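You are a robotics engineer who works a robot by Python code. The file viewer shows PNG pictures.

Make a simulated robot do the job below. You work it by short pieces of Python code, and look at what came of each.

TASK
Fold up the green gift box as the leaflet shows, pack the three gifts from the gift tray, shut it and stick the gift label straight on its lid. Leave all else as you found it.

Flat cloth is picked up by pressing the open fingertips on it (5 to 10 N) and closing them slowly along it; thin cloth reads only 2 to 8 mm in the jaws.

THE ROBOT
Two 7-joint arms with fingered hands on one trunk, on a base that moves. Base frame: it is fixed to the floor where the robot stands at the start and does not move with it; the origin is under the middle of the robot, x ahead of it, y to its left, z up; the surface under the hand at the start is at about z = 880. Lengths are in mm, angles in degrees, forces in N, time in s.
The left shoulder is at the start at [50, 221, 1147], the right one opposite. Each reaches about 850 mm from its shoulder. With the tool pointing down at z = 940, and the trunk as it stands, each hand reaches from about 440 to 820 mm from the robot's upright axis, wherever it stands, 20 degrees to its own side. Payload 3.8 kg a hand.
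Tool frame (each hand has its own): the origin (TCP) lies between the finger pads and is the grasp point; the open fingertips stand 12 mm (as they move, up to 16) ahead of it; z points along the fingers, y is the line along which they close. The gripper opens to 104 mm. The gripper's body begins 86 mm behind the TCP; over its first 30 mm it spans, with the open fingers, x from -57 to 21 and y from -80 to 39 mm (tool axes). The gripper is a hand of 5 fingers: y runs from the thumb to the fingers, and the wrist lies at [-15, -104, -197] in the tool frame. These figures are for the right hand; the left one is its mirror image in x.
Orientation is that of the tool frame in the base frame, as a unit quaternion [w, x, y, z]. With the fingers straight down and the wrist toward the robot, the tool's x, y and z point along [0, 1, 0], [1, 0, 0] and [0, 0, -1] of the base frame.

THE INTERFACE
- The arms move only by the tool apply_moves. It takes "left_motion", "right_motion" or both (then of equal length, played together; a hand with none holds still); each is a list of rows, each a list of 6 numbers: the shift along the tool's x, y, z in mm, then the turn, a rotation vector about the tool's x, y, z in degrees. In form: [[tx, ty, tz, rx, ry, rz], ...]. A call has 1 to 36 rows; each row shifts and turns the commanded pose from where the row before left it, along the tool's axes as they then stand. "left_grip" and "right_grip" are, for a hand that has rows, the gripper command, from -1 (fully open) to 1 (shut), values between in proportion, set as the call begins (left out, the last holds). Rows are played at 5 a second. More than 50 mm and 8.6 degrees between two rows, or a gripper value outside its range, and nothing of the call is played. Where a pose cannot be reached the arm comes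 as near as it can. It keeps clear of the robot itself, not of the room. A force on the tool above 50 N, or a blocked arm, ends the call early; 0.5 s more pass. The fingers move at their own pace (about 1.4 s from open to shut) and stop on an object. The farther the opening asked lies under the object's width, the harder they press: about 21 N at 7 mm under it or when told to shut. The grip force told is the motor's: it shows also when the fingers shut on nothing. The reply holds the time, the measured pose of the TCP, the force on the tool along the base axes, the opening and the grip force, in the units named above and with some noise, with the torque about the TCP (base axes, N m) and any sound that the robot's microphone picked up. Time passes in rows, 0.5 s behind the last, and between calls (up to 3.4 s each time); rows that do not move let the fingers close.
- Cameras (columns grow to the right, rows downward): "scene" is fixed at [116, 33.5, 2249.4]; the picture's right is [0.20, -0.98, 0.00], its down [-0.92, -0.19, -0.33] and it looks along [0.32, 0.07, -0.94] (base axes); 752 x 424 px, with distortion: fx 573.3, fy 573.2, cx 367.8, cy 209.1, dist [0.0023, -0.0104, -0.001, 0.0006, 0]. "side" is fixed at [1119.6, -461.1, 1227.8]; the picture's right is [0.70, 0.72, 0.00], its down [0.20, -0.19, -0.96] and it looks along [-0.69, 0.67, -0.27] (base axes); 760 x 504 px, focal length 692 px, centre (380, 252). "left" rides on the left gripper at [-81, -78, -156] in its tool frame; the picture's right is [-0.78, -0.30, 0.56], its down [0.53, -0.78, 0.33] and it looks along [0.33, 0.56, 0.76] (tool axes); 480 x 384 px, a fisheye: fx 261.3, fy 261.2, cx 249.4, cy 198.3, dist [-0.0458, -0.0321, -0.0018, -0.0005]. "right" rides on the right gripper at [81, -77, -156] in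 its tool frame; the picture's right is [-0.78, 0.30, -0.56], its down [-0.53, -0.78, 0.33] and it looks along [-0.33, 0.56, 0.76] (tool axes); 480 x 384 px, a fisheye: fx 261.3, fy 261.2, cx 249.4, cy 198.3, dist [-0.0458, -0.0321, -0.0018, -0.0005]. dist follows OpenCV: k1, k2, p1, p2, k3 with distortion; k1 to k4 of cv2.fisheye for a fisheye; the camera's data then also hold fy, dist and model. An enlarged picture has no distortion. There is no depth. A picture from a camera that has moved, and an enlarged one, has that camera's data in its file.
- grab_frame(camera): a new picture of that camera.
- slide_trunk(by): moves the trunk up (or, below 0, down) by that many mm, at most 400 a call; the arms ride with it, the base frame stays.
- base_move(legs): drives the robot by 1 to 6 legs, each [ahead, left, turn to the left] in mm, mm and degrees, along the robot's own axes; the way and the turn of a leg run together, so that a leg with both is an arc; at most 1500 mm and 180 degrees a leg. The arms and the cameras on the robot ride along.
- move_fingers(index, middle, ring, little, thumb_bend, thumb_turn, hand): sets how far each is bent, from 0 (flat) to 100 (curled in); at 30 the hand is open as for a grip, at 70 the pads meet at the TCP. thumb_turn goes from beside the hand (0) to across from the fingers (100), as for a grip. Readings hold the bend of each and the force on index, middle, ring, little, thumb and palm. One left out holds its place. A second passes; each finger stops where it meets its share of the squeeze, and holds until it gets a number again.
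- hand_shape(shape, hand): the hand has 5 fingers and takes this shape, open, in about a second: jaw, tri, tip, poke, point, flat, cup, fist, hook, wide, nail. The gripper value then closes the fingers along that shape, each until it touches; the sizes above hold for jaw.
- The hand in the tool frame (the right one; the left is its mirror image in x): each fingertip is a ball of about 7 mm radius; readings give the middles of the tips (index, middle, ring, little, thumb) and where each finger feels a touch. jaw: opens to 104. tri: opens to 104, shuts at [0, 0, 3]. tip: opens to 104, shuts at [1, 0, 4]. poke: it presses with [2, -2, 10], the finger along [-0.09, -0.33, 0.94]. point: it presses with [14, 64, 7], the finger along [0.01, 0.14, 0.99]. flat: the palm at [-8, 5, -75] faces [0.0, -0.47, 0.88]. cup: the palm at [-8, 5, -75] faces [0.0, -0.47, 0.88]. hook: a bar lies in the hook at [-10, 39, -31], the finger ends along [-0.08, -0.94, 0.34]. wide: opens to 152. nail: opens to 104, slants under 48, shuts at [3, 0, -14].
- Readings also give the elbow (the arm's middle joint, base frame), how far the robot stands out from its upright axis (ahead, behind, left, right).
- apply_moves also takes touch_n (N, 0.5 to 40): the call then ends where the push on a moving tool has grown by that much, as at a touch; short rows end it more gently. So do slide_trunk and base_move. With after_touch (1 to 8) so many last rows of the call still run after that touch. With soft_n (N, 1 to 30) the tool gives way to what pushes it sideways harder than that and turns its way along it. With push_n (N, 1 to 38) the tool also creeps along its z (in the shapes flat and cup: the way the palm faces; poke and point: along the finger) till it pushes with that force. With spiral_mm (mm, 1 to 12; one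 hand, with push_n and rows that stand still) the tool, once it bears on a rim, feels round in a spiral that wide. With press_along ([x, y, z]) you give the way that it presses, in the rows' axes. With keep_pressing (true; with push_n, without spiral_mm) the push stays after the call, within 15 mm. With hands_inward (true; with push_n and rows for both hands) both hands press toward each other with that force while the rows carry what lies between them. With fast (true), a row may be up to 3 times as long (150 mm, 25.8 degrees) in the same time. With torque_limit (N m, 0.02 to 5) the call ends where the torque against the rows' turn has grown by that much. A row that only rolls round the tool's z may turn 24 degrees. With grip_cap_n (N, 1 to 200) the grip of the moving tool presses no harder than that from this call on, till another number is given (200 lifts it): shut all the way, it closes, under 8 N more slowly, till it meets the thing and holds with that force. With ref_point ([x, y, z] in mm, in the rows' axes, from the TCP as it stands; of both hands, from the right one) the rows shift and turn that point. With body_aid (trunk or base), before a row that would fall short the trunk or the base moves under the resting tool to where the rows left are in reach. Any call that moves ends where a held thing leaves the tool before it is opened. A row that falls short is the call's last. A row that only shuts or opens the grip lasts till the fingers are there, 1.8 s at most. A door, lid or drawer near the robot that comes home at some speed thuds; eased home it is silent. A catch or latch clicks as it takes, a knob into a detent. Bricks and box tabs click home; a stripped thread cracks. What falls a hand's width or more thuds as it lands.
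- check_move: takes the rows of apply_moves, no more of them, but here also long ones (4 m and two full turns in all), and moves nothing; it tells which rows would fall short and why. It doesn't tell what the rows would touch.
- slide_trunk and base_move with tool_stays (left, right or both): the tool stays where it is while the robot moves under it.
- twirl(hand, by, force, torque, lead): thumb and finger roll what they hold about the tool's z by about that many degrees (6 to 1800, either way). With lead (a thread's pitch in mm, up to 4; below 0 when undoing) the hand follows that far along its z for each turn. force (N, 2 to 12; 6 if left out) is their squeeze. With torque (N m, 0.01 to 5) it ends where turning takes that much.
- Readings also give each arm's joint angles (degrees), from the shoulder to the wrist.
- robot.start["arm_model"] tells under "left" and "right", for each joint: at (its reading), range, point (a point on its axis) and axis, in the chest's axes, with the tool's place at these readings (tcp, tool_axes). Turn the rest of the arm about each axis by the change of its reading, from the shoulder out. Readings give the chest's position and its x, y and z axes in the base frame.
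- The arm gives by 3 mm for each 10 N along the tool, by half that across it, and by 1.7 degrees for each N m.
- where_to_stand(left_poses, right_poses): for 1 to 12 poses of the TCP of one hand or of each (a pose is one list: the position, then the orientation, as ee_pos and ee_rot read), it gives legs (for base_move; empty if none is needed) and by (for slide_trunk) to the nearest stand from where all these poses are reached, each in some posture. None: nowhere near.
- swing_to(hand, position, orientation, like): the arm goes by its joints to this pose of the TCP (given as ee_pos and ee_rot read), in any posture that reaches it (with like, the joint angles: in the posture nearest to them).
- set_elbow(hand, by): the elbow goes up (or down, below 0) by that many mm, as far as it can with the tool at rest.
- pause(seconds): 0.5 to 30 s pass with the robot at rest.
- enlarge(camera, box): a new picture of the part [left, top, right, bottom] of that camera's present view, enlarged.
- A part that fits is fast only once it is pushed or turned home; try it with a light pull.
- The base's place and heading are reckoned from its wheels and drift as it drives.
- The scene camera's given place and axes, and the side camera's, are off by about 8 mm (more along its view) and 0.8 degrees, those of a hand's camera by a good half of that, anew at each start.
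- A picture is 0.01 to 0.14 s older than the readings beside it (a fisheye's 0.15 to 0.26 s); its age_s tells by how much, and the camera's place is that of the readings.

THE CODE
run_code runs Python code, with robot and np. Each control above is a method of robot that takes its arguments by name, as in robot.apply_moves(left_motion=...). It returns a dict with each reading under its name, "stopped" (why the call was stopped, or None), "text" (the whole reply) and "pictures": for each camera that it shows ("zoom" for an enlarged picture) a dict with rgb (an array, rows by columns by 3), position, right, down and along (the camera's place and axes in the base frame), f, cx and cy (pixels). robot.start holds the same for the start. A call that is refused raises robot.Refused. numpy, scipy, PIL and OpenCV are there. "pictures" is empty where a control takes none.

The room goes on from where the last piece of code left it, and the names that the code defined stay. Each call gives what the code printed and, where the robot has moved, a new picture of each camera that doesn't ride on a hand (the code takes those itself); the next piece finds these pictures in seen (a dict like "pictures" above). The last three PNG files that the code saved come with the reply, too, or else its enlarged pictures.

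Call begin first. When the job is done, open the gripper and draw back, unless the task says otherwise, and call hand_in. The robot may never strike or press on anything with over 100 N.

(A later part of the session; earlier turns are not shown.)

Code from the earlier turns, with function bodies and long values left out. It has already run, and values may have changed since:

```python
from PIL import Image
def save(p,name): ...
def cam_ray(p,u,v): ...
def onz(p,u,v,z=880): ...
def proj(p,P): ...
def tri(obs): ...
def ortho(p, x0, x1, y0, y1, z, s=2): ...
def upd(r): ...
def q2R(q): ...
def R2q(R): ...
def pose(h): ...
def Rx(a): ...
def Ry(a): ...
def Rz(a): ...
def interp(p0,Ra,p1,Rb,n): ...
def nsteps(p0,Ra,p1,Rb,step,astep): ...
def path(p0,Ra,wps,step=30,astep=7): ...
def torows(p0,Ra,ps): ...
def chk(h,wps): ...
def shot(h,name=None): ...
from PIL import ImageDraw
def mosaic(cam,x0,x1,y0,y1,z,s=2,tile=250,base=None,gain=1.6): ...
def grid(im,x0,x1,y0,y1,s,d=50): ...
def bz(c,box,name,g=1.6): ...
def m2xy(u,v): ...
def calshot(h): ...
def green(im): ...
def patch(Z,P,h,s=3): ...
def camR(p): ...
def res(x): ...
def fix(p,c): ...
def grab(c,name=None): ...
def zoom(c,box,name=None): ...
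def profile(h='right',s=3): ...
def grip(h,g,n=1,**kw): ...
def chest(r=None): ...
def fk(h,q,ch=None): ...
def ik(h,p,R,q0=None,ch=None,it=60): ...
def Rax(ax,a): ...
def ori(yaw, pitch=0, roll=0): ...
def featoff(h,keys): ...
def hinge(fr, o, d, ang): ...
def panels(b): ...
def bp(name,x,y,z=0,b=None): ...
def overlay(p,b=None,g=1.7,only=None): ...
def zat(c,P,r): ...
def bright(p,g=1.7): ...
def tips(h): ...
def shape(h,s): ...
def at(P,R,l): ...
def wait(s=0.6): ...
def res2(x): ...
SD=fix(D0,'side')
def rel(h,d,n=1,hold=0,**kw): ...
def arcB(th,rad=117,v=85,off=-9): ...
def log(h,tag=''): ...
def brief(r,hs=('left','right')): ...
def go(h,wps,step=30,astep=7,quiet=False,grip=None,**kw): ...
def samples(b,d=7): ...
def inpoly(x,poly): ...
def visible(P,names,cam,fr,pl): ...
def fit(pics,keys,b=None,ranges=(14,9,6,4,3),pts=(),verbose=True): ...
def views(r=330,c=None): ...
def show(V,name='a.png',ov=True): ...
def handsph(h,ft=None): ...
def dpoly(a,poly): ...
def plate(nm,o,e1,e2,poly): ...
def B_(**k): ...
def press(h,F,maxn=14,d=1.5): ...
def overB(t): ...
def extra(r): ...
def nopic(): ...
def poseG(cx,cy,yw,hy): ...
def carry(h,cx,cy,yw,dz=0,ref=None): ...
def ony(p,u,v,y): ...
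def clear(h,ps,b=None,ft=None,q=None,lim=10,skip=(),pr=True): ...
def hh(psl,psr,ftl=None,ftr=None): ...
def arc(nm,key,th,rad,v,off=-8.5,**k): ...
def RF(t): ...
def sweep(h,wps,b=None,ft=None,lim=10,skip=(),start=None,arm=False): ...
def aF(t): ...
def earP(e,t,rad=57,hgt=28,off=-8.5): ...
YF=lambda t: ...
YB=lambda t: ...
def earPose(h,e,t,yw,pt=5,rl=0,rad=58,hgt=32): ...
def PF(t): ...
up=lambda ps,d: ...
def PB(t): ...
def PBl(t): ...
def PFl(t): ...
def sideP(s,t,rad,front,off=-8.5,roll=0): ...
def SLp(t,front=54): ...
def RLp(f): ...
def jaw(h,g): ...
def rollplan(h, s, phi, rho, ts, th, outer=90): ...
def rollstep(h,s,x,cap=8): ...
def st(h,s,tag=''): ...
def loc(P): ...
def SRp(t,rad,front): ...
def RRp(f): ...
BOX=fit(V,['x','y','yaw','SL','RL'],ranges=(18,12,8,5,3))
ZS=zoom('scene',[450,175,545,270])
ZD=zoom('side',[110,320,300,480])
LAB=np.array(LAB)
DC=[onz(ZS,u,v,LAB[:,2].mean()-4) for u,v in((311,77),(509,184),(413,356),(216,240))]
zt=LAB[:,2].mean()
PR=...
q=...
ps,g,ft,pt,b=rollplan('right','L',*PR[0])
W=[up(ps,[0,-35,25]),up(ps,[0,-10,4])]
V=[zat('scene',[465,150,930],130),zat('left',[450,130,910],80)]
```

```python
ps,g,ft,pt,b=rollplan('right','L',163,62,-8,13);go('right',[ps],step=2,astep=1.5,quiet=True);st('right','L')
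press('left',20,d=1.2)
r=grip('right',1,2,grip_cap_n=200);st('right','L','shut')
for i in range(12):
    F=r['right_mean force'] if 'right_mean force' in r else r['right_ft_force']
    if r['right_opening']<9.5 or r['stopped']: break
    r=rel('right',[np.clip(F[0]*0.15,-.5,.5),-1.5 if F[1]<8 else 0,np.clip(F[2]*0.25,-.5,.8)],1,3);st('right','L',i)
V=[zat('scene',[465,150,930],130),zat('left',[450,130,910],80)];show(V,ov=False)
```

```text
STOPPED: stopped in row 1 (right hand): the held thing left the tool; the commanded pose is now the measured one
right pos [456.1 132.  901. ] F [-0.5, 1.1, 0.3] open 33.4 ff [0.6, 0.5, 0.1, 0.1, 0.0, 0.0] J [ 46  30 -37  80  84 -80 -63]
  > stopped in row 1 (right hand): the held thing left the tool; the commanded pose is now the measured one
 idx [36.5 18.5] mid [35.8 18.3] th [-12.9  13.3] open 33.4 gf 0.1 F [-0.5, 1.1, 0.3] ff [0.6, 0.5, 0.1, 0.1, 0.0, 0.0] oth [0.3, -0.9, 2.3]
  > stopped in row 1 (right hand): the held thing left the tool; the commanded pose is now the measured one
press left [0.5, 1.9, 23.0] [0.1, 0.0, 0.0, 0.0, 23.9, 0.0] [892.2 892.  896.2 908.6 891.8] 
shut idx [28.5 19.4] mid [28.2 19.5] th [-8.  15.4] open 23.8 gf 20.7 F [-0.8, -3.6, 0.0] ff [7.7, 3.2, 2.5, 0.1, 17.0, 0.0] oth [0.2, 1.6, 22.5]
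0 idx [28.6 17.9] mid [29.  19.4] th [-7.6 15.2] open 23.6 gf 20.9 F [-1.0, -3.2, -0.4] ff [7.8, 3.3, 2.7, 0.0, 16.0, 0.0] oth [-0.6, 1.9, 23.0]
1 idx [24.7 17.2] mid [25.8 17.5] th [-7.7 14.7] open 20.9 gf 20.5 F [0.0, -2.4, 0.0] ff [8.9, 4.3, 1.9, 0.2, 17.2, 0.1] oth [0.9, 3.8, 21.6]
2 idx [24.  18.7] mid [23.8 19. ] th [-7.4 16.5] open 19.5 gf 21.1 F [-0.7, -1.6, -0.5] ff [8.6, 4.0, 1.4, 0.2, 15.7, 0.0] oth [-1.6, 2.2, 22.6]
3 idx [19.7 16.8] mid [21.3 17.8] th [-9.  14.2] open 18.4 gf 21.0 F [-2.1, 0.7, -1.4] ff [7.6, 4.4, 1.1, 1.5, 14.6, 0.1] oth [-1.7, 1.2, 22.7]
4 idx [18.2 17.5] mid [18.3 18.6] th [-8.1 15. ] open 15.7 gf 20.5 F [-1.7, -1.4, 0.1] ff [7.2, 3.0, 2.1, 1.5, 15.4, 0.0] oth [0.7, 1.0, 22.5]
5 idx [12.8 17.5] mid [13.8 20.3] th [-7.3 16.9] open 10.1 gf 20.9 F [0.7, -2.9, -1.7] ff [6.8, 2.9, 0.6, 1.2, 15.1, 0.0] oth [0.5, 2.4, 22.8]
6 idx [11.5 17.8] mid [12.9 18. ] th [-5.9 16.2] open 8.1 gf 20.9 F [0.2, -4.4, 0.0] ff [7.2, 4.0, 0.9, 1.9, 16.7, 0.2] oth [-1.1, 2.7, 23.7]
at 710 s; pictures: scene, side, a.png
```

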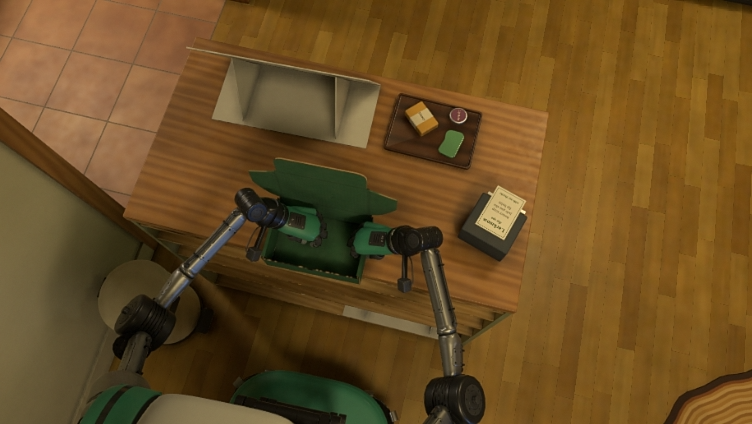

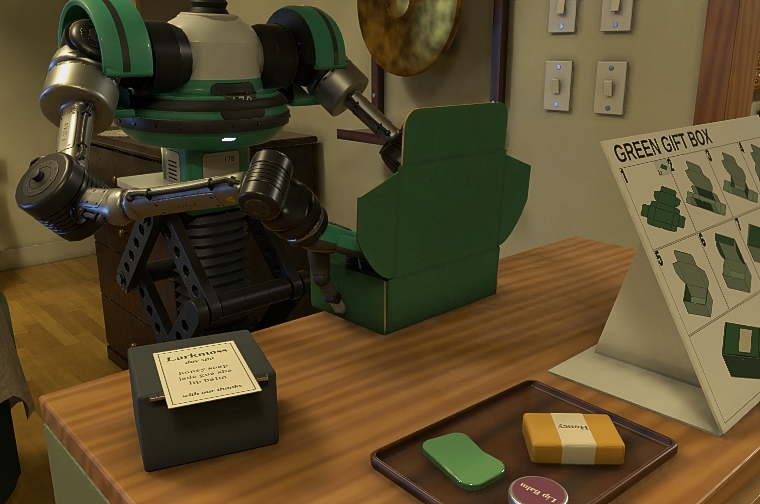

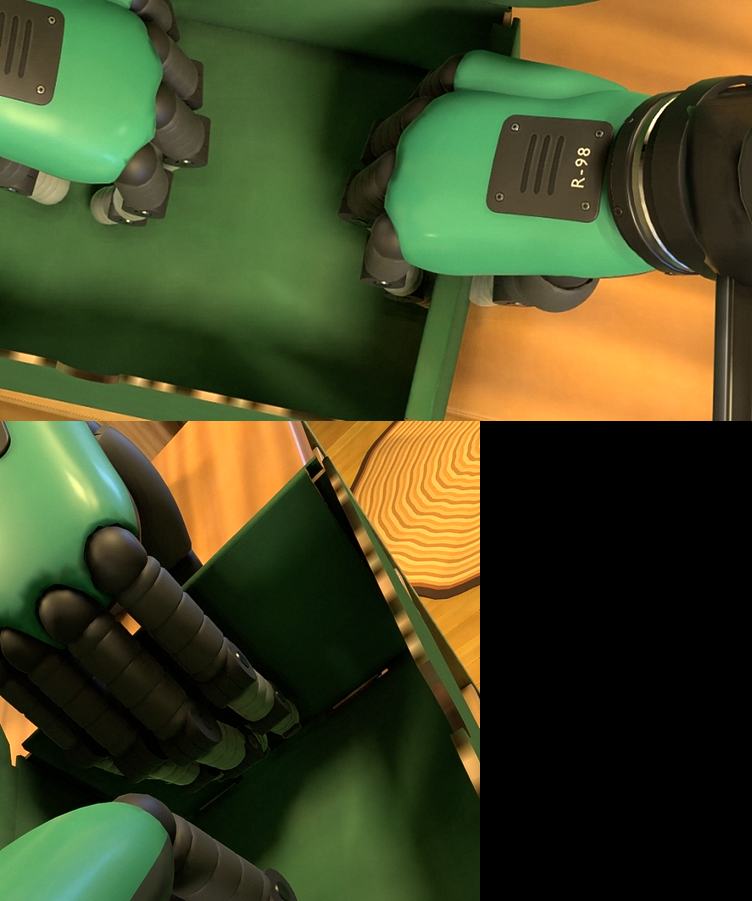

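```python
rel('left',[0,0,4],2)
r=grip('right',0.3,3);st('right','L')
r=rel('right',[0,0,90],8);extra(r)
go('right',[([420,20,1050],ori(60,10))],step=20,quiet=True)
BOX.update(SL=90,RL=180)
pz=zat('left',[463,125,895],80)
r=rel('left',[0,0,110],9);extra(r)
go('left',[([420,450,1060],ori(-60,10))],step=20,quiet=True)
V=[zat('scene',[465,235,990],260),zat('side',[470,235,980],260)];BOX=fit(V,['x','y','yaw','B','F','lid'])
show([zat('scene',[463,235,920],160),pz,zat('left',[463,125,895],80)],ov=False)
```

```text
idx [28.  18.3] mid [27.7 18.6] th [-23.7  13.4] open 36.3 gf 0.2 F [0.2, -0.2, 0.0] ff [0.0, 0.0, 0.0, 0.0, 0.0, 0.0] oth [-1.0, 0.7, 17.4]
  > heard: click, click
{'x': 464.1, 'y': 232.8, 'yaw': -180.7, 'B': 87.4, 'F': 89.4, 'lid': -0.9} n 518 med 0.65
at 722 s; pictures: scene, side, a.png
```

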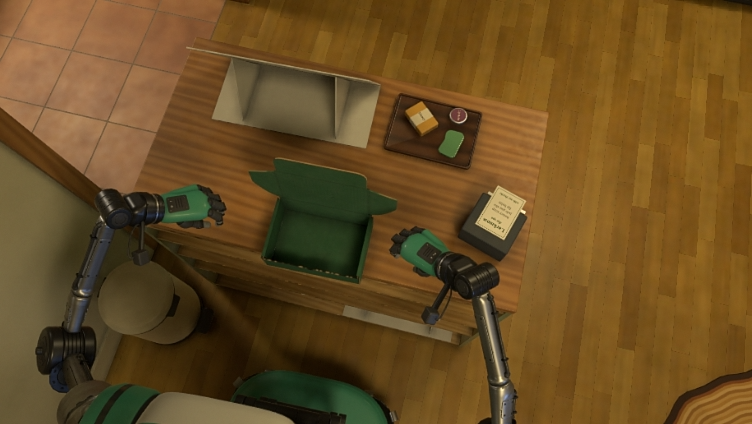

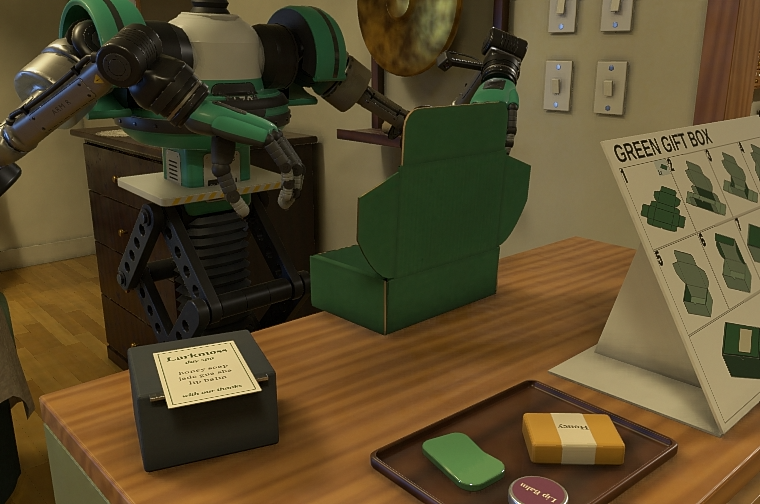

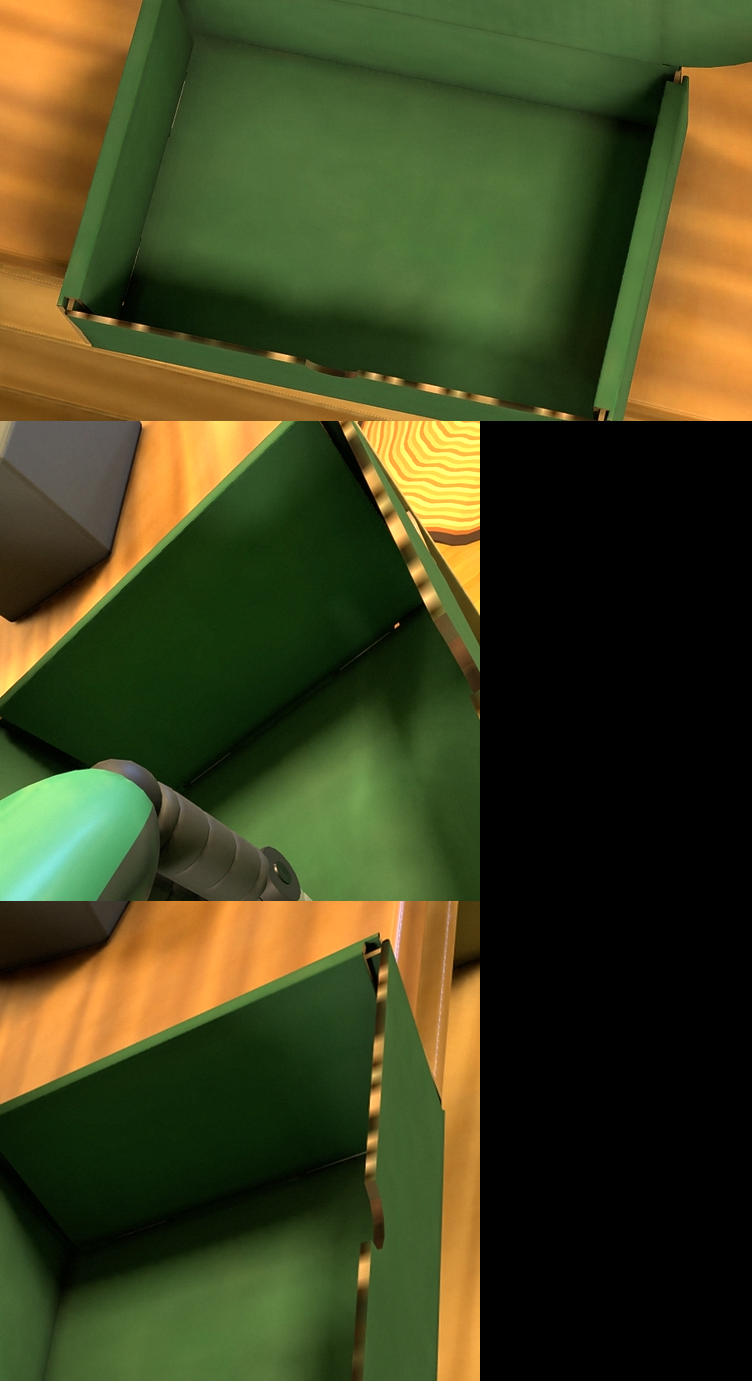

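```python
TS=zoom('scene',[398,96,474,162]);TD=zoom('side',[410,395,640,504])
bright(TS,1.5).resize((1128,632),Image.LANCZOS).save('a.png');bright(TD,1.5).resize((1140,756),Image.LANCZOS).save('b.png')
print(TS['rgb'].shape,TD['rgb'].shape)
```

```text
(421, 752, 3) (504, 760, 3)
at 722 s; pictures: a.png, b.png
```

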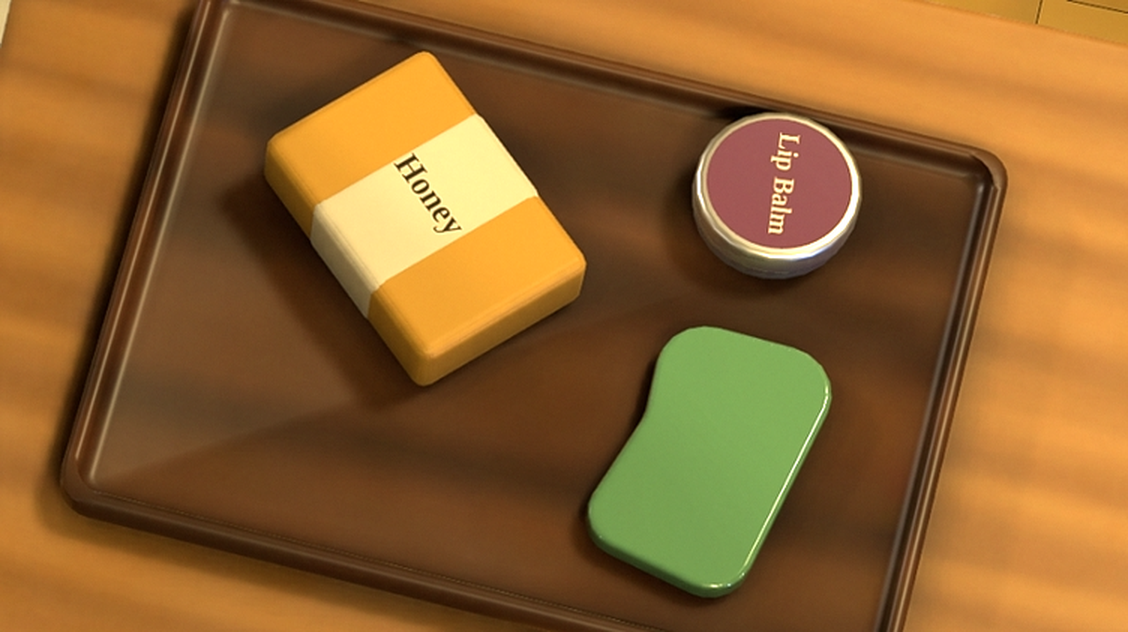

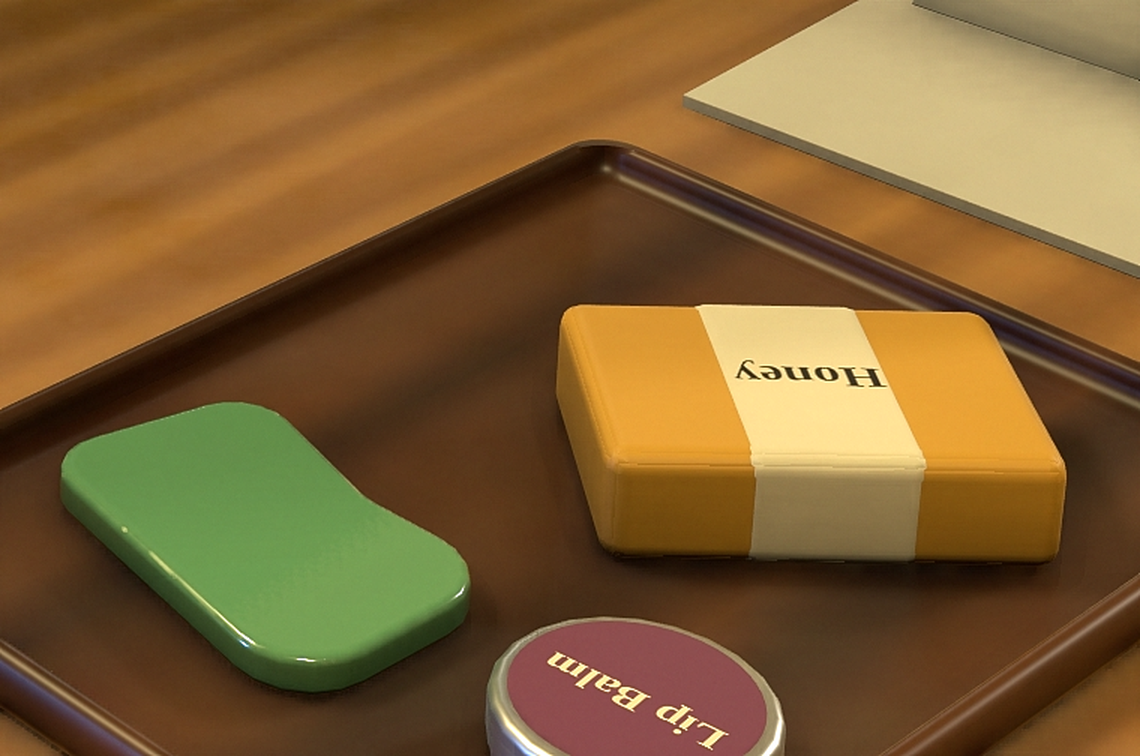

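```python
def T2(a,b_): 
    P,e=tri([(TS,a[0]/1.5,a[1]/1.5),(TD,b_[0]/1.5,b_[1]/1.5)]);print(P,np.round(e[0],1));return P
print('soap band corners')
s1=T2((476,114),(922,460));s2=T2((536,195),(753,459));s3=T2((379,288),(698,306));s4=T2((317,205),(852,308))
print('balm');b1=T2((783,184),(640,698))
print('gua notch');g1=T2((647,410),(360,492))
def TZ(u,v,z): return onz(TS,u/1.5,v/1.5,z)
zs=np.mean([s1[2],s2[2],s3[2],s4[2]])
SOAP=np.array([TZ(u,v,zs-2) for u,v in((428,47),(590,262),(425,362),(261,143))]);print(SOAP,SOAP.mean(0),[np.linalg.norm(SOAP[i]-SOAP[(i+1)%4]).round(1) for i in range(4)])
print('soap bottom',onz(TD,835/1.5,560/1.5,883),onz(TD,835/1.5,560/1.5,886))
BALM=TZ(779,184,b1[2]);print(BALM,np.linalg.norm(TZ(697,184,b1[2])-TZ(861,184,b1[2])))
GUA=np.array([TZ(u,v,g1[2]) for u,v in((700,325),(800,346),(831,390),(745,575),(712,592),(600,535),(588,510),(647,410),(660,355))]);print(GUA)
print('tray rim',T2((70,490),(598,143)))
nopic()
```

```text
soap band corners
[874.7  37.3 907.2] 0.5
[853.8  17.2 906.7] 0.4
[818.   54.9 906.9] 0.3
[838.9  75.4 907.1] 0.3
balm
[873.9 -48.3 901.1] 0.3
gua notch
[801.4 -23.4 894.5] 0.9
[[894.4  54.1 905. ]
 [837.7  -0.2 905. ]
 [799.2  38.7 905. ]
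 [856.1  94.  905. ]] [846.9  46.6 905. ] [np.float64(78.5), np.float64(54.8), np.float64(79.3), np.float64(55.3)]
soap bottom [861.8  33.4 883. ] [864.   29.2 886. ]
[873.4 -47.4 901.1] 44.939076963872246
[[830.2 -33.  894.5]
 [829.3 -60.7 894.5]
 [817.8 -70.9 894.5]
 [758.8 -56.1 894.5]
 [752.1 -48.2 894.5]
 [762.8 -16.1 894.5]
 [769.5 -11.8 894.5]
 [802.1 -22.8 894.5]
 [819.1 -23.7 894.5]]
[749.3 126.4 891. ] 0.3
tray rim [749.3 126.4 891. ]
at 722 s; pictures: n.png
```

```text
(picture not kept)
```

```python
go('left',[([400,560,1100],ori(-40,10))],step=25,quiet=True)
r=upd(robot.base_move(legs=[[85,-25,0]],tool_stays='both'));print(r['robot x, y, heading'],r['stopped'])
Gp=bp('base',5,112,52);Rg=ori(BOX['yaw']+270)
W=[(Gp+[0,0,70],Rg),(Gp,Rg)];grip('right',0.2,1);sweep('right',W,arm=True)
chk('right',W+[(Gp+[120,15,0],Rg)])
go('right',W,step=12,quiet=True)
r=grip('right',1,2,grip_cap_n=7);brief(r,('right',))
go('right',[(pose('right')[0]+[0,0,1.5],None),(pose('right')[0]+[115,15,1.5],None),(pose('right')[0]+[115,15,0],None)],step=6)
grip('right',0.2,2);rel('right',[0,0,75],6)
go('right',[([560,20,1060],ori(50))],step=20,quiet=True)
BOX.update(x=580,y=248)
V=[zat('scene',[590,248,990],260),zat('side',[590,248,980],260)];BOX=fit(V,['x','y','yaw','B','F','lid'],ranges=(22,14,9,6,4,3));show(V[:1])
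```

```text
[29.0, 204.5, -0.2] None
  sweep right {}
every row is in reach
right fingertips at the last pose, as now bent (base frame): [[572.0, 164.0, 930.0], [589.0, 164.0, 930.0], [605.0, 164.0, 934.0], [620.0, 167.0, 946.0], [578.0, 107.0, 931.0]]
right pos [456.2 120.3 932.3] F [-0.3, 0.7, 0.2] open 5.8 ff [3.8, 1.5, 0.9, 0.9, 6.8, 0.0] J [ 41  38 -39 105  80 -82 -44]
right pos [572.5 136.1 933. ] F [0.4, -0.2, -0.5] open 5.5 ff [3.9, 1.2, 0.9, 0.4, 6.4, 0.1] J [ 57  22 -42  72  78 -84 -58]
{'x': 584.6, 'y': 244.3, 'yaw': -183.7, 'B': 89.5, 'F': 89.3, 'lid': -3.9} n 531 med 0.76
at 743 s; pictures: scene, side, a.png
```

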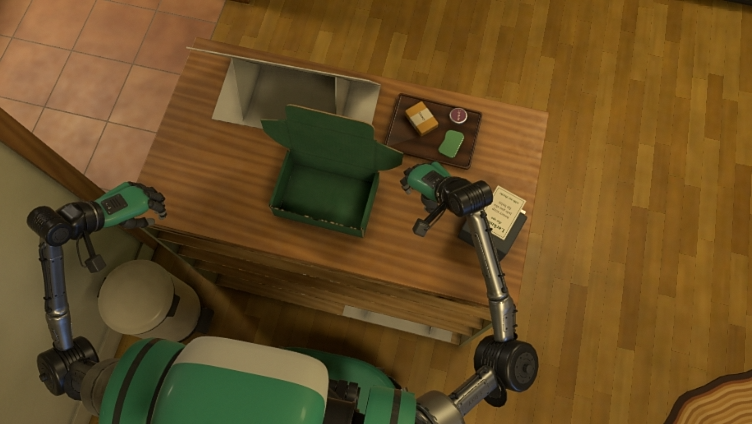

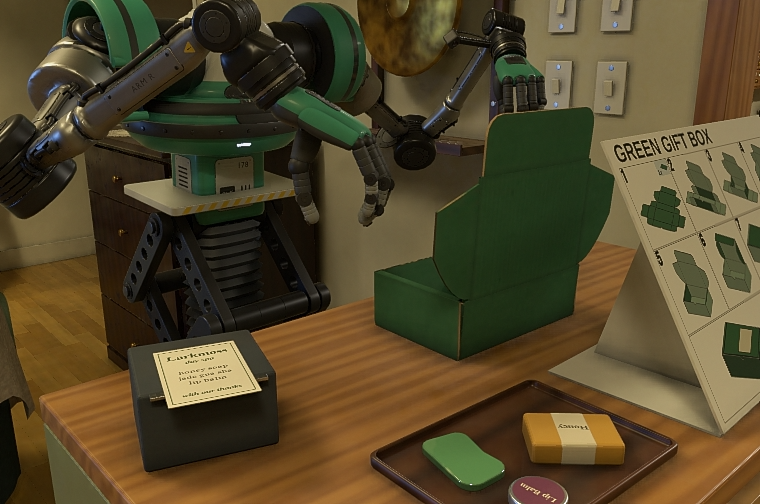

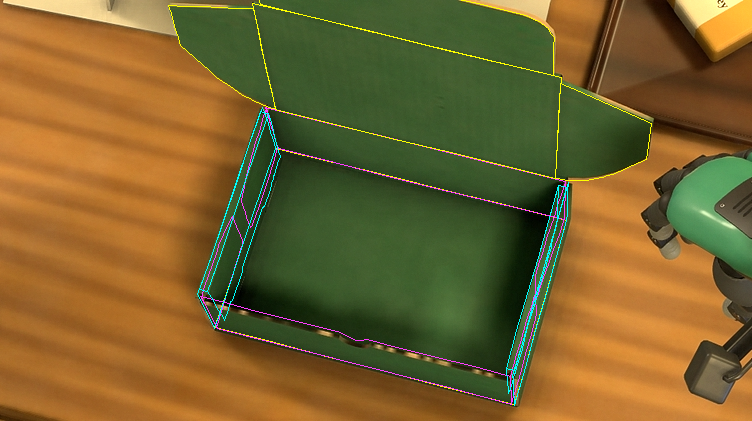

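```python
print('knee',ony(SD,331,296,204+120),'platform',ony(SD,294,183,204+150))
go('left',[([400,600,1100],ori(-20,10))],step=25,quiet=True)
go('right',[([480,-20,1090],ori(35))],step=25,quiet=True)
r=upd(robot.base_move(legs=[[90,-95,0]]));print(r['robot x, y, heading'],r['stopped'],r['chest position'])
r=shape('right','tri');r=grip('right',-1,2,grip_cap_n=200);print(r['right_fingertips'],r['right_opening'])
for nm,P,R in(('soap',[847,46,897],ori(44)),('balm',[873.5,-48,895],ori(20)),('balm',[873.5,-48,895],ori(45,0,-10)),('gua',[792,-42,893],ori(76)),('gua',[792,-42,893],ori(76,0,-10)),('box',[575,290,900],ori(86)),('box',[575,190,900],ori(60))):
    q,e,a,el=ik('right',np.array(P,float),R);print(nm,q.round(),round(e,1),el,clear('right',(np.array(P,float),R),q=q,pr=False,skip=('table',)))
```

```text
knee [181.5 324.  790.8] platform [ 39.6 354.  981.9]
[119.1, 114.0, -0.1] None [108.0, 111.2, 1223.5]
[[8.7, 59.1, 2.7], [-7.9, 58.5, 4.6], [-25.1, -7.2, -55.0], [-35.0, -7.9, -60.7], [1.0, -59.9, 2.3]] 103.4
soap [ 74.   2. -52.  22.  68. -53. -37.] 40.3 [ 427.4  -93.7 1137.9] []
balm [ 75.   7. -55.  20.  61. -47. -14.] 34.5 [ 428.7 -118.7 1141.8] []
balm [ 74.   7. -52.  20.  68. -50. -48.] 41.1 [ 428.2 -121.2 1140.3] []
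gua [ 74.  10. -43.  21.  78. -76. -79.] 29.2 [ 426.6 -141.8 1140.9] []
gua [ 71.  13. -42.  27.  77. -68. -81.] 0.0 [ 421.1 -152.8 1128.4] []
box [ 64.   2. -70.  71.  72. -62. -28.] 0.0 [ 404.6  -91.9 1082.6] ['base:middleT:5', 'base:thumbT:7', 'FR:middle2:-0', 'FR:indexT:2', 'BR:middle2:3', 'SR:middle2:-0', 'SR:indexT:2', 'MR:middle1:3', 'RR:middle2:-6', 'RR:indexT:-4']
box [ 53.  21. -64.  97.  51. -65.   4.] 0.0 [ 368.7 -187.2 1046.9] ['base:middleT:5', 'base:thumbT:7', 'FL:thumb1:-5', 'SL:thumb1:-3', 'ML:thumb0:-1', 'RL:thumb1:-9']
at 749 s; pictures: scene, side
```

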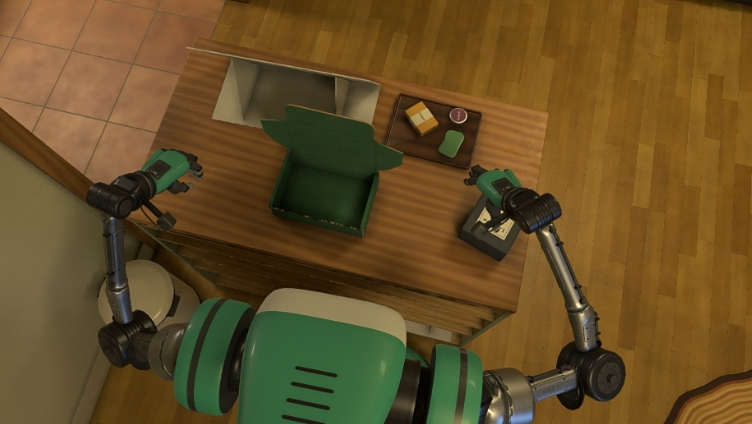

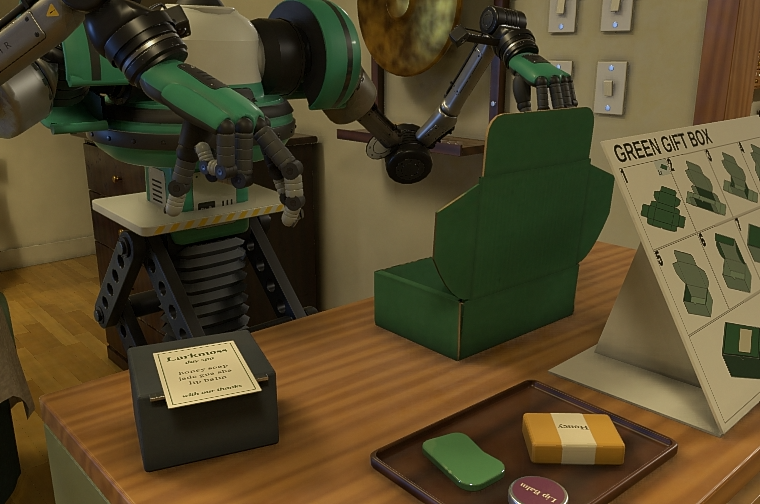

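```python
r=upd(robot.slide_trunk(by=-110,tool_stays='both'));brief(r);print(r['chest position'],r['stands out'])
for nm,P,R in(('soap',[847,46,897],ori(44)),('soap',[847,46,897],ori(44,5,-6)),('balm',[873.5,-48,895],ori(20)),('balm',[873.5,-48,895],ori(45,0,-10)),('gua',[792,-42,893],ori(76)),('gua',[792,-42,893],ori(76,0,-8)),('box',[575,260,900],ori(86)),('box',[575,190,900],ori(20))):
    q,e,a,el=ik('right',np.array(P,float),R);print(nm,q.round(),round(e,1),el)
```

```text
left pos [ 490.9  505.6 1102.5] F [0.3, -0.7, -1.1] open 9.5 ff [0.0, 0.0, 0.1, 0.0, 0.1, 0.0] J [  13   63   53  124   92 -102    2]
right pos [ 569.3 -115.6 1086.9] F [0.0, -0.1, 0.0] open 103.9 ff [0.0, 0.0, 0.0, 0.0, 0.0, 0.1] J [  70   55  -17  119   84 -103   13]
[143.0, 113.3, 1110.7] [525.0, 358.0, 559.0, 536.0]
soap [ 88.   9. -51.  38.  67. -66. -25.] 0.0 [ 469.4 -131.6 1053.3]
soap [ 82.  15. -51.  54.  62. -62. -20.] 0.0 [ 458.8 -162.2 1025. ]
balm [ 85.  16. -48.  42.  54. -65.  -4.] 0.0 [ 462.3 -168.1 1044.4]
balm [ 86.  15. -47.  39.  63. -65. -36.] 0.0 [ 464.2 -164.1 1049.3]
gua [ 86.  20. -49.  41.  87. -84. -63.] 0.0 [ 457.5 -189.8 1047.8]
gua [ 80.  27. -49.  57.  83. -78. -60.] 0.0 [ 441.4 -219.6 1026.1]
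box [ 82.  12. -69.  90.  79. -70. -14.] 0.0 [ 460.  -140.2 1017.4]
box [ 92.  21. -83. 114.  48. -85.  71.] 0.0 [ 460.8 -186.4 1060.7]
at 751 s; pictures: scene, side
```

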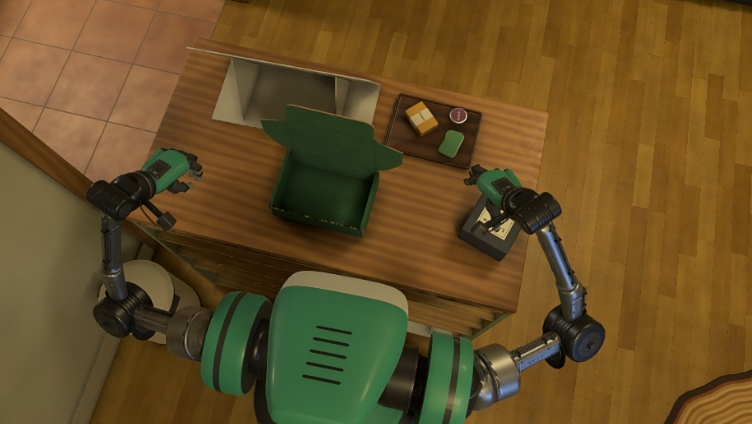

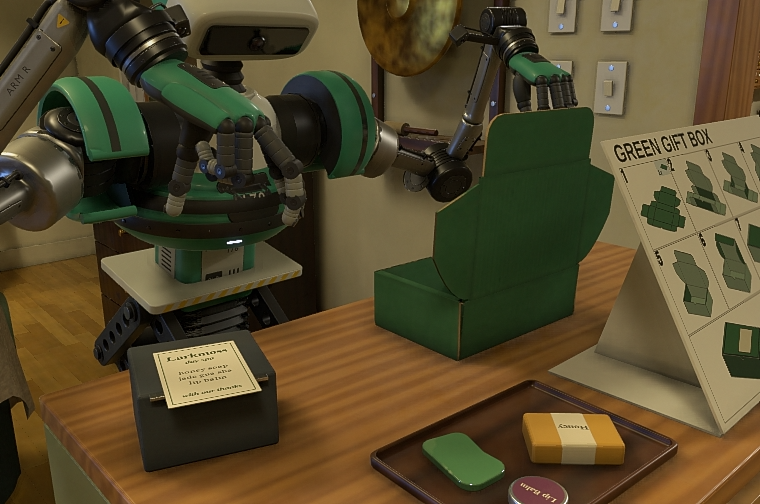

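```python
plate('tray',[0,0,881.5],[1,0,0],[0,1,0],[(749,126),(738,-104),(908,-112),(919,118)])
TR=[(752,123),(741,-101),(905,-109),(916,115)]
for i in range(4):
    A,Bq=np.array(TR[i]),np.array(TR[(i+1)%4]);L=np.linalg.norm(Bq-A);plate('rim%d'%i,[A[0],A[1],880],list(Bq-A)+[0],[0,0,1],[(0,0),(L,0),(L,10),(0,10)])
GC=np.array([791.5,-42.5,0])
W=[([720,-60,1040],ori(60,0,-4)),(GC+[0,0,985],ori(76,0,-4))];sweep('right',W,arm=True)
r=go('right',W,step=20,grip=-0.25);print(r['right_elbow'],r['right_fingertips'])
def orthoview(p,c,z,half=70,s=4,marks=()):
    im=np.clip(ortho(p,c[0]-half,c[0]+half,c[1]-half,c[1]+half,z,s)*1.7,0,255).astype(np.uint8);I=Image.fromarray(im);D=ImageDraw.Draw(I)
    for m in marks:
        u,v=(c[1]+half-m[1])*s,(c[0]+half-m[0])*s;D.ellipse([u-3,v-3,u+3,v+3],outline=(255,0,0))
    return I
p=zat('right',[820,-20,895],130)
orthoview(p,[820,-10],894.5,90,3,list(GUA)+list(tips('right')[[0,1,4]])).save('a.png')
orthoview(p,[840,10],906,90,3,list(SOAP)+[s1,s2,s3,s4]).save('b.png')
```

```text
sweep right {}
right pos [789.9 -42.2 984.6] F [0.1, 1.0, -0.6] open 65.2 ff [0.0, 0.0, 0.0, 0.1, 0.0, 0.0] J [ 90  20 -39  48  78 -92 -57]
[462.9, -190.4, 1069.7] [[9.1, 39.2, 3.4], [-9.2, 40.4, 4.2], [-25.1, -7.2, -55.0], [-36.2, -7.4, -62.1], [0.0, -40.7, 2.6]]
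at 754 s; pictures: scene, side, a.png, b.png
```

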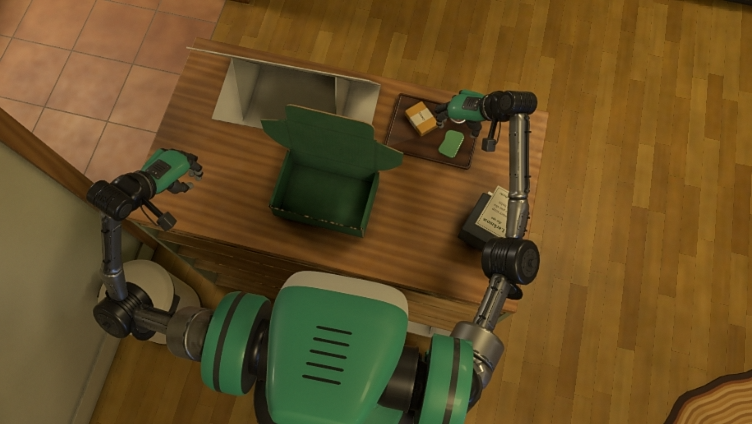

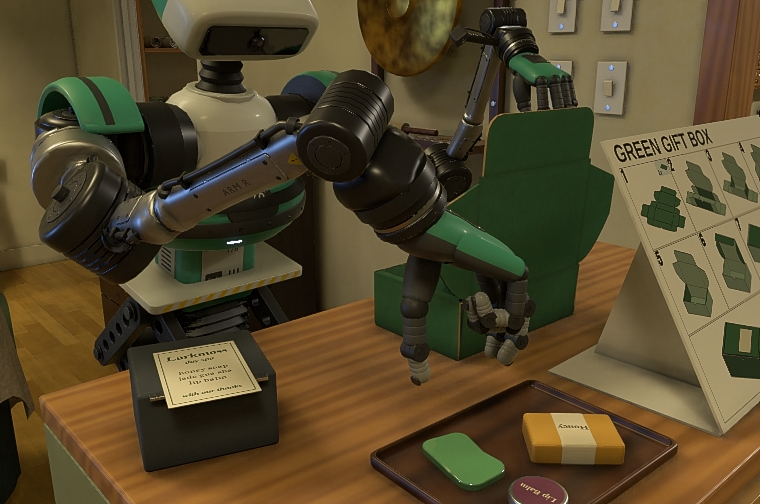

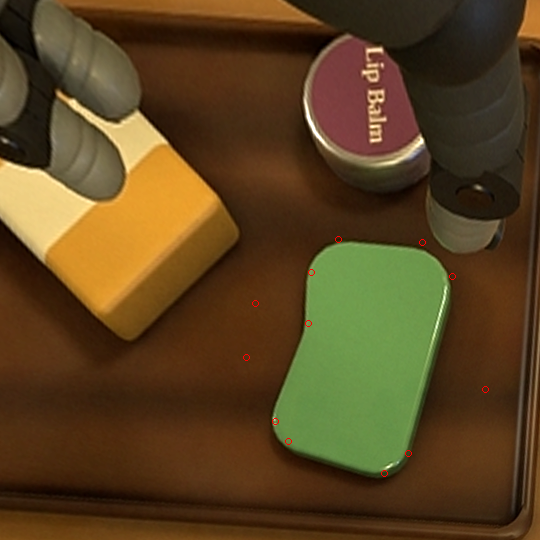

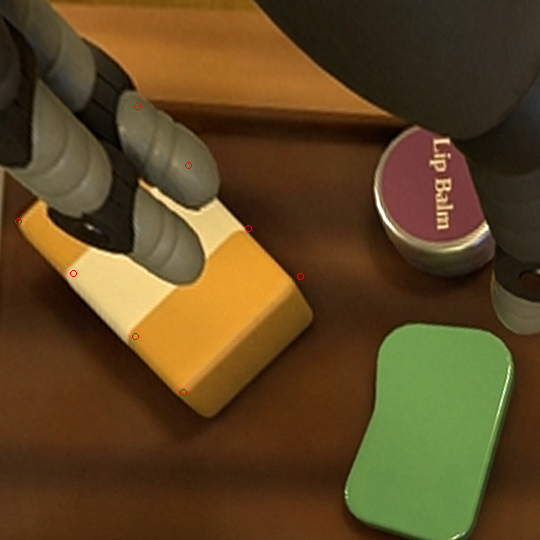

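```python
Rg=ori(76,0,-3)
r=go('right',[(GC+[0,-0.5,915],Rg)],step=10,grip=-0.15);print(r['right_elbow'])
r=go('right',[(GC+[0,-0.5,891],Rg)],step=2,touch_n=1.5);print(tips('right'),r['right_touch'] if 'right_touch' in r else '')
show([zat('side',[795,-42,900],80),zat('right',[795,-42,895],70)],ov=False)
```

```text
right pos [791.9 -43.5 916.8] F [0.7, -0.7, -0.1] open 59.5 ff [0.0, 0.0, 0.0, 0.1, 0.0, 0.0] J [ 83  20 -39  47  77 -87 -61]
[452.7, -190.8, 1037.2]
STOPPED: stopped in row 11 (right hand): the force on the tool changed by as much as was asked; the commanded pose now lies on the row's line, as far along as the tool got
right pos [791.5 -42.8 896.4] F [0.9, 0.2, 1.4] open 59.5 ff [0.9, 0.0, 0.1, 0.1, 0.1, 0.0] J [ 81  20 -39  47  77 -86 -62]
  > stopped in row 11 (right hand): the force on the tool changed by as much as was asked; the commanded pose now lies on the row's line, as far along as the tool got
[[791.4  -4.7 892.9]
 [809.2  -8.8 892.9]
 [811.6 -55.2 952.5]
 [822.5 -58.9 959.3]
 [782.8 -79.9 892.6]] [[12.7, 39.0, 12.0], None, None, None, None]
at 759 s; pictures: scene, side, a.png
```

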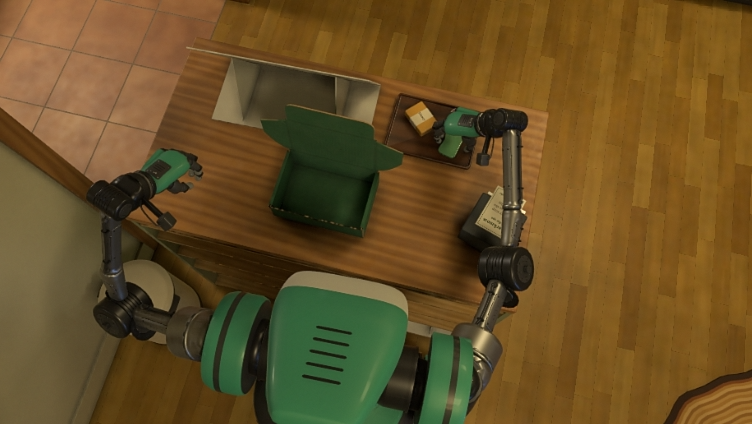

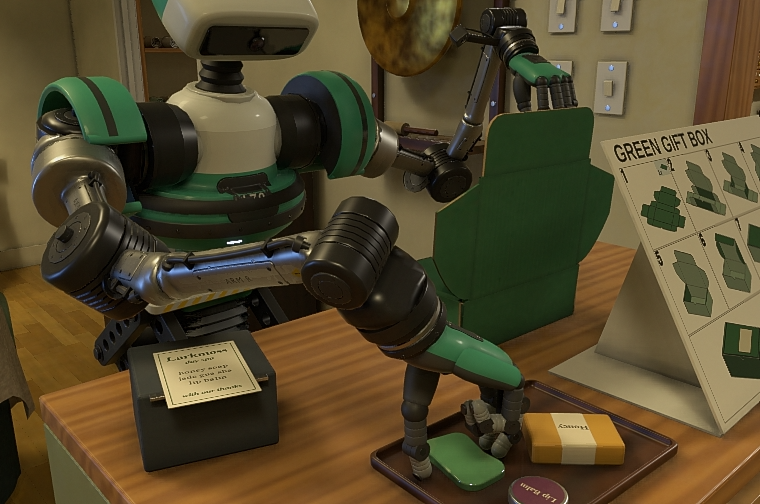

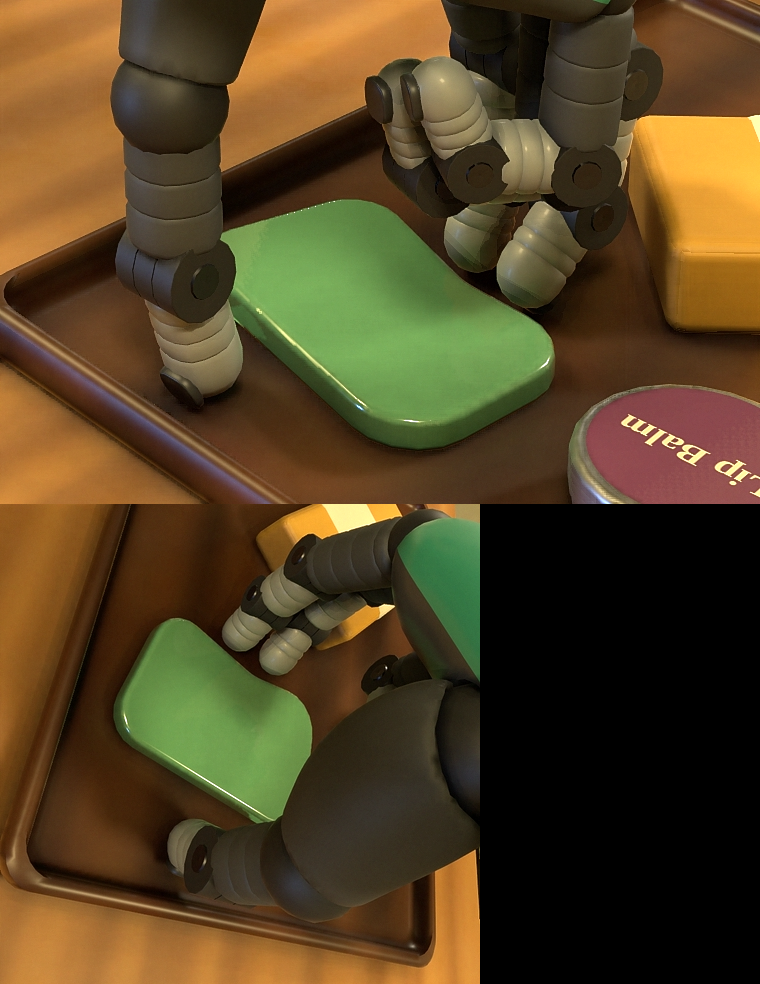

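```python
r=upd(robot.apply_moves(right_motion=[[0]*6]*3,push_n=2.5));brief(r,('right',))
r=upd(robot.apply_moves(right_motion=[[0]*6]*4,right_grip=1,grip_cap_n=8,push_n=2));brief(r,('right',));print(tips('right')[[0,1,4]],r.get('right_touch'))
r=rel('right',[0,0,13],8,3);brief(r,('right',));print(r.get('right_touch'),r['right_mean force'])
show([zat('side',[795,-42,905],70)],ov=False)
```

```text
right pos [791.5 -42.7 896.3] F [0.5, 0.2, 1.8] open 59.2 ff [2.3, 0.0, 0.0, 0.1, 0.0, 0.0] J [ 81  20 -39  47  77 -86 -62]
right pos [791.1 -43.2 896.3] F [-0.3, 1.0, 1.8] open 43.9 ff [4.2, 3.8, 0.0, 0.1, 6.6, 0.1] J [ 81  20 -39  48  77 -86 -62]
[[790.  -13.  892.5]
 [805.8 -18.1 892.8]
 [784.  -71.2 893.6]] [[10.6, 25.3, 6.4], [-7.4, 22.8, 4.8], None, None, [0.3, -24.2, 4.2]]
right pos [792.2 -43.3 911.2] F [0.4, 0.1, -0.1] open 32.8 ff [2.9, 4.3, 0.0, 0.0, 8.2, 0.1] J [ 82  20 -39  47  77 -87 -61]
[[7.6, 19.1, 4.7], [-9.5, 19.4, 5.3], None, None, [-5.3, -28.3, 11.6]] [-0.03, 0.13, -0.68]
at 764 s; pictures: scene, side, a.png
```

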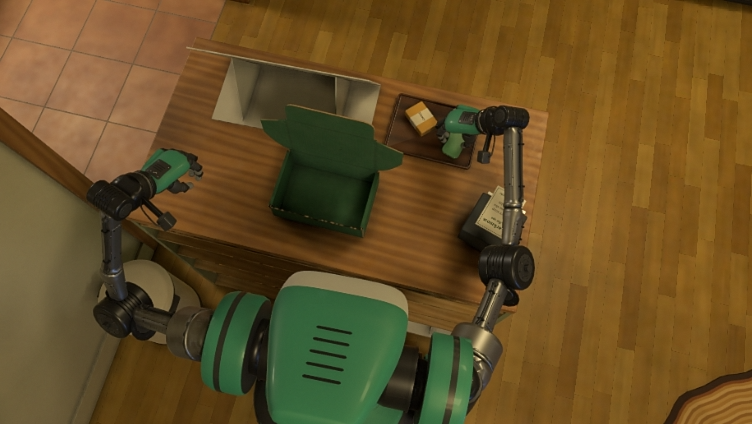

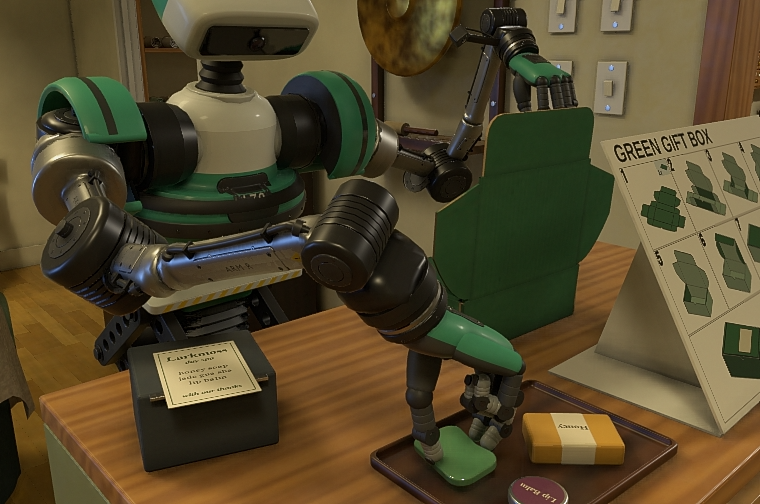

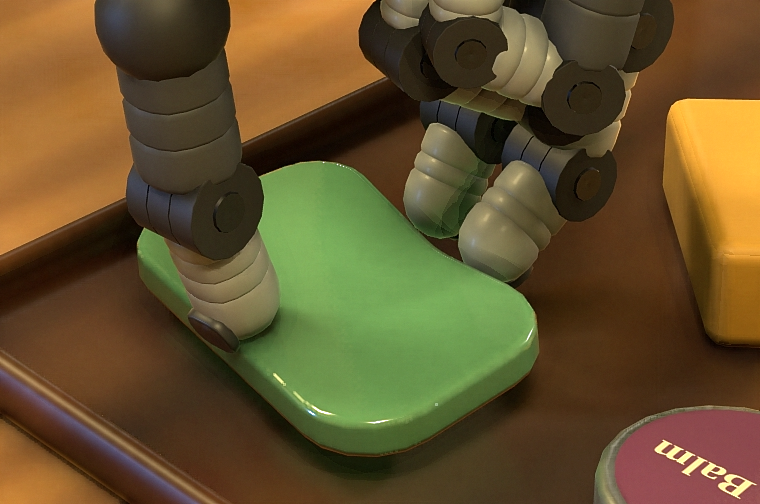

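```python
r=go('right',[(pose('right')[0]+[0,0,-14],None)],step=1.5,touch_n=1.5)
r=grip('right',-0.2,3);extra(r)
r=rel('right',[0,0,70],7);extra(r)
show([zat('side',[815,-20,900],100),zat('right',[810,-30,895],90)],ov=False)
```

```text
STOPPED: stopped in row 7 (right hand): the force on the tool changed by as much as was asked; the commanded pose now lies on the row's line, as far along as the tool got
right pos [791.1 -43.9 903.9] F [0.8, -0.3, 0.2] open 32.8 ff [3.1, 4.2, 0.0, 0.0, 8.8, 0.0] J [ 82  20 -39  47  77 -86 -62]
  > stopped in row 7 (right hand): the force on the tool changed by as much as was asked; the commanded pose now lies on the row's line, as far along as the tool got
at 769 s; pictures: scene, side, a.png
```

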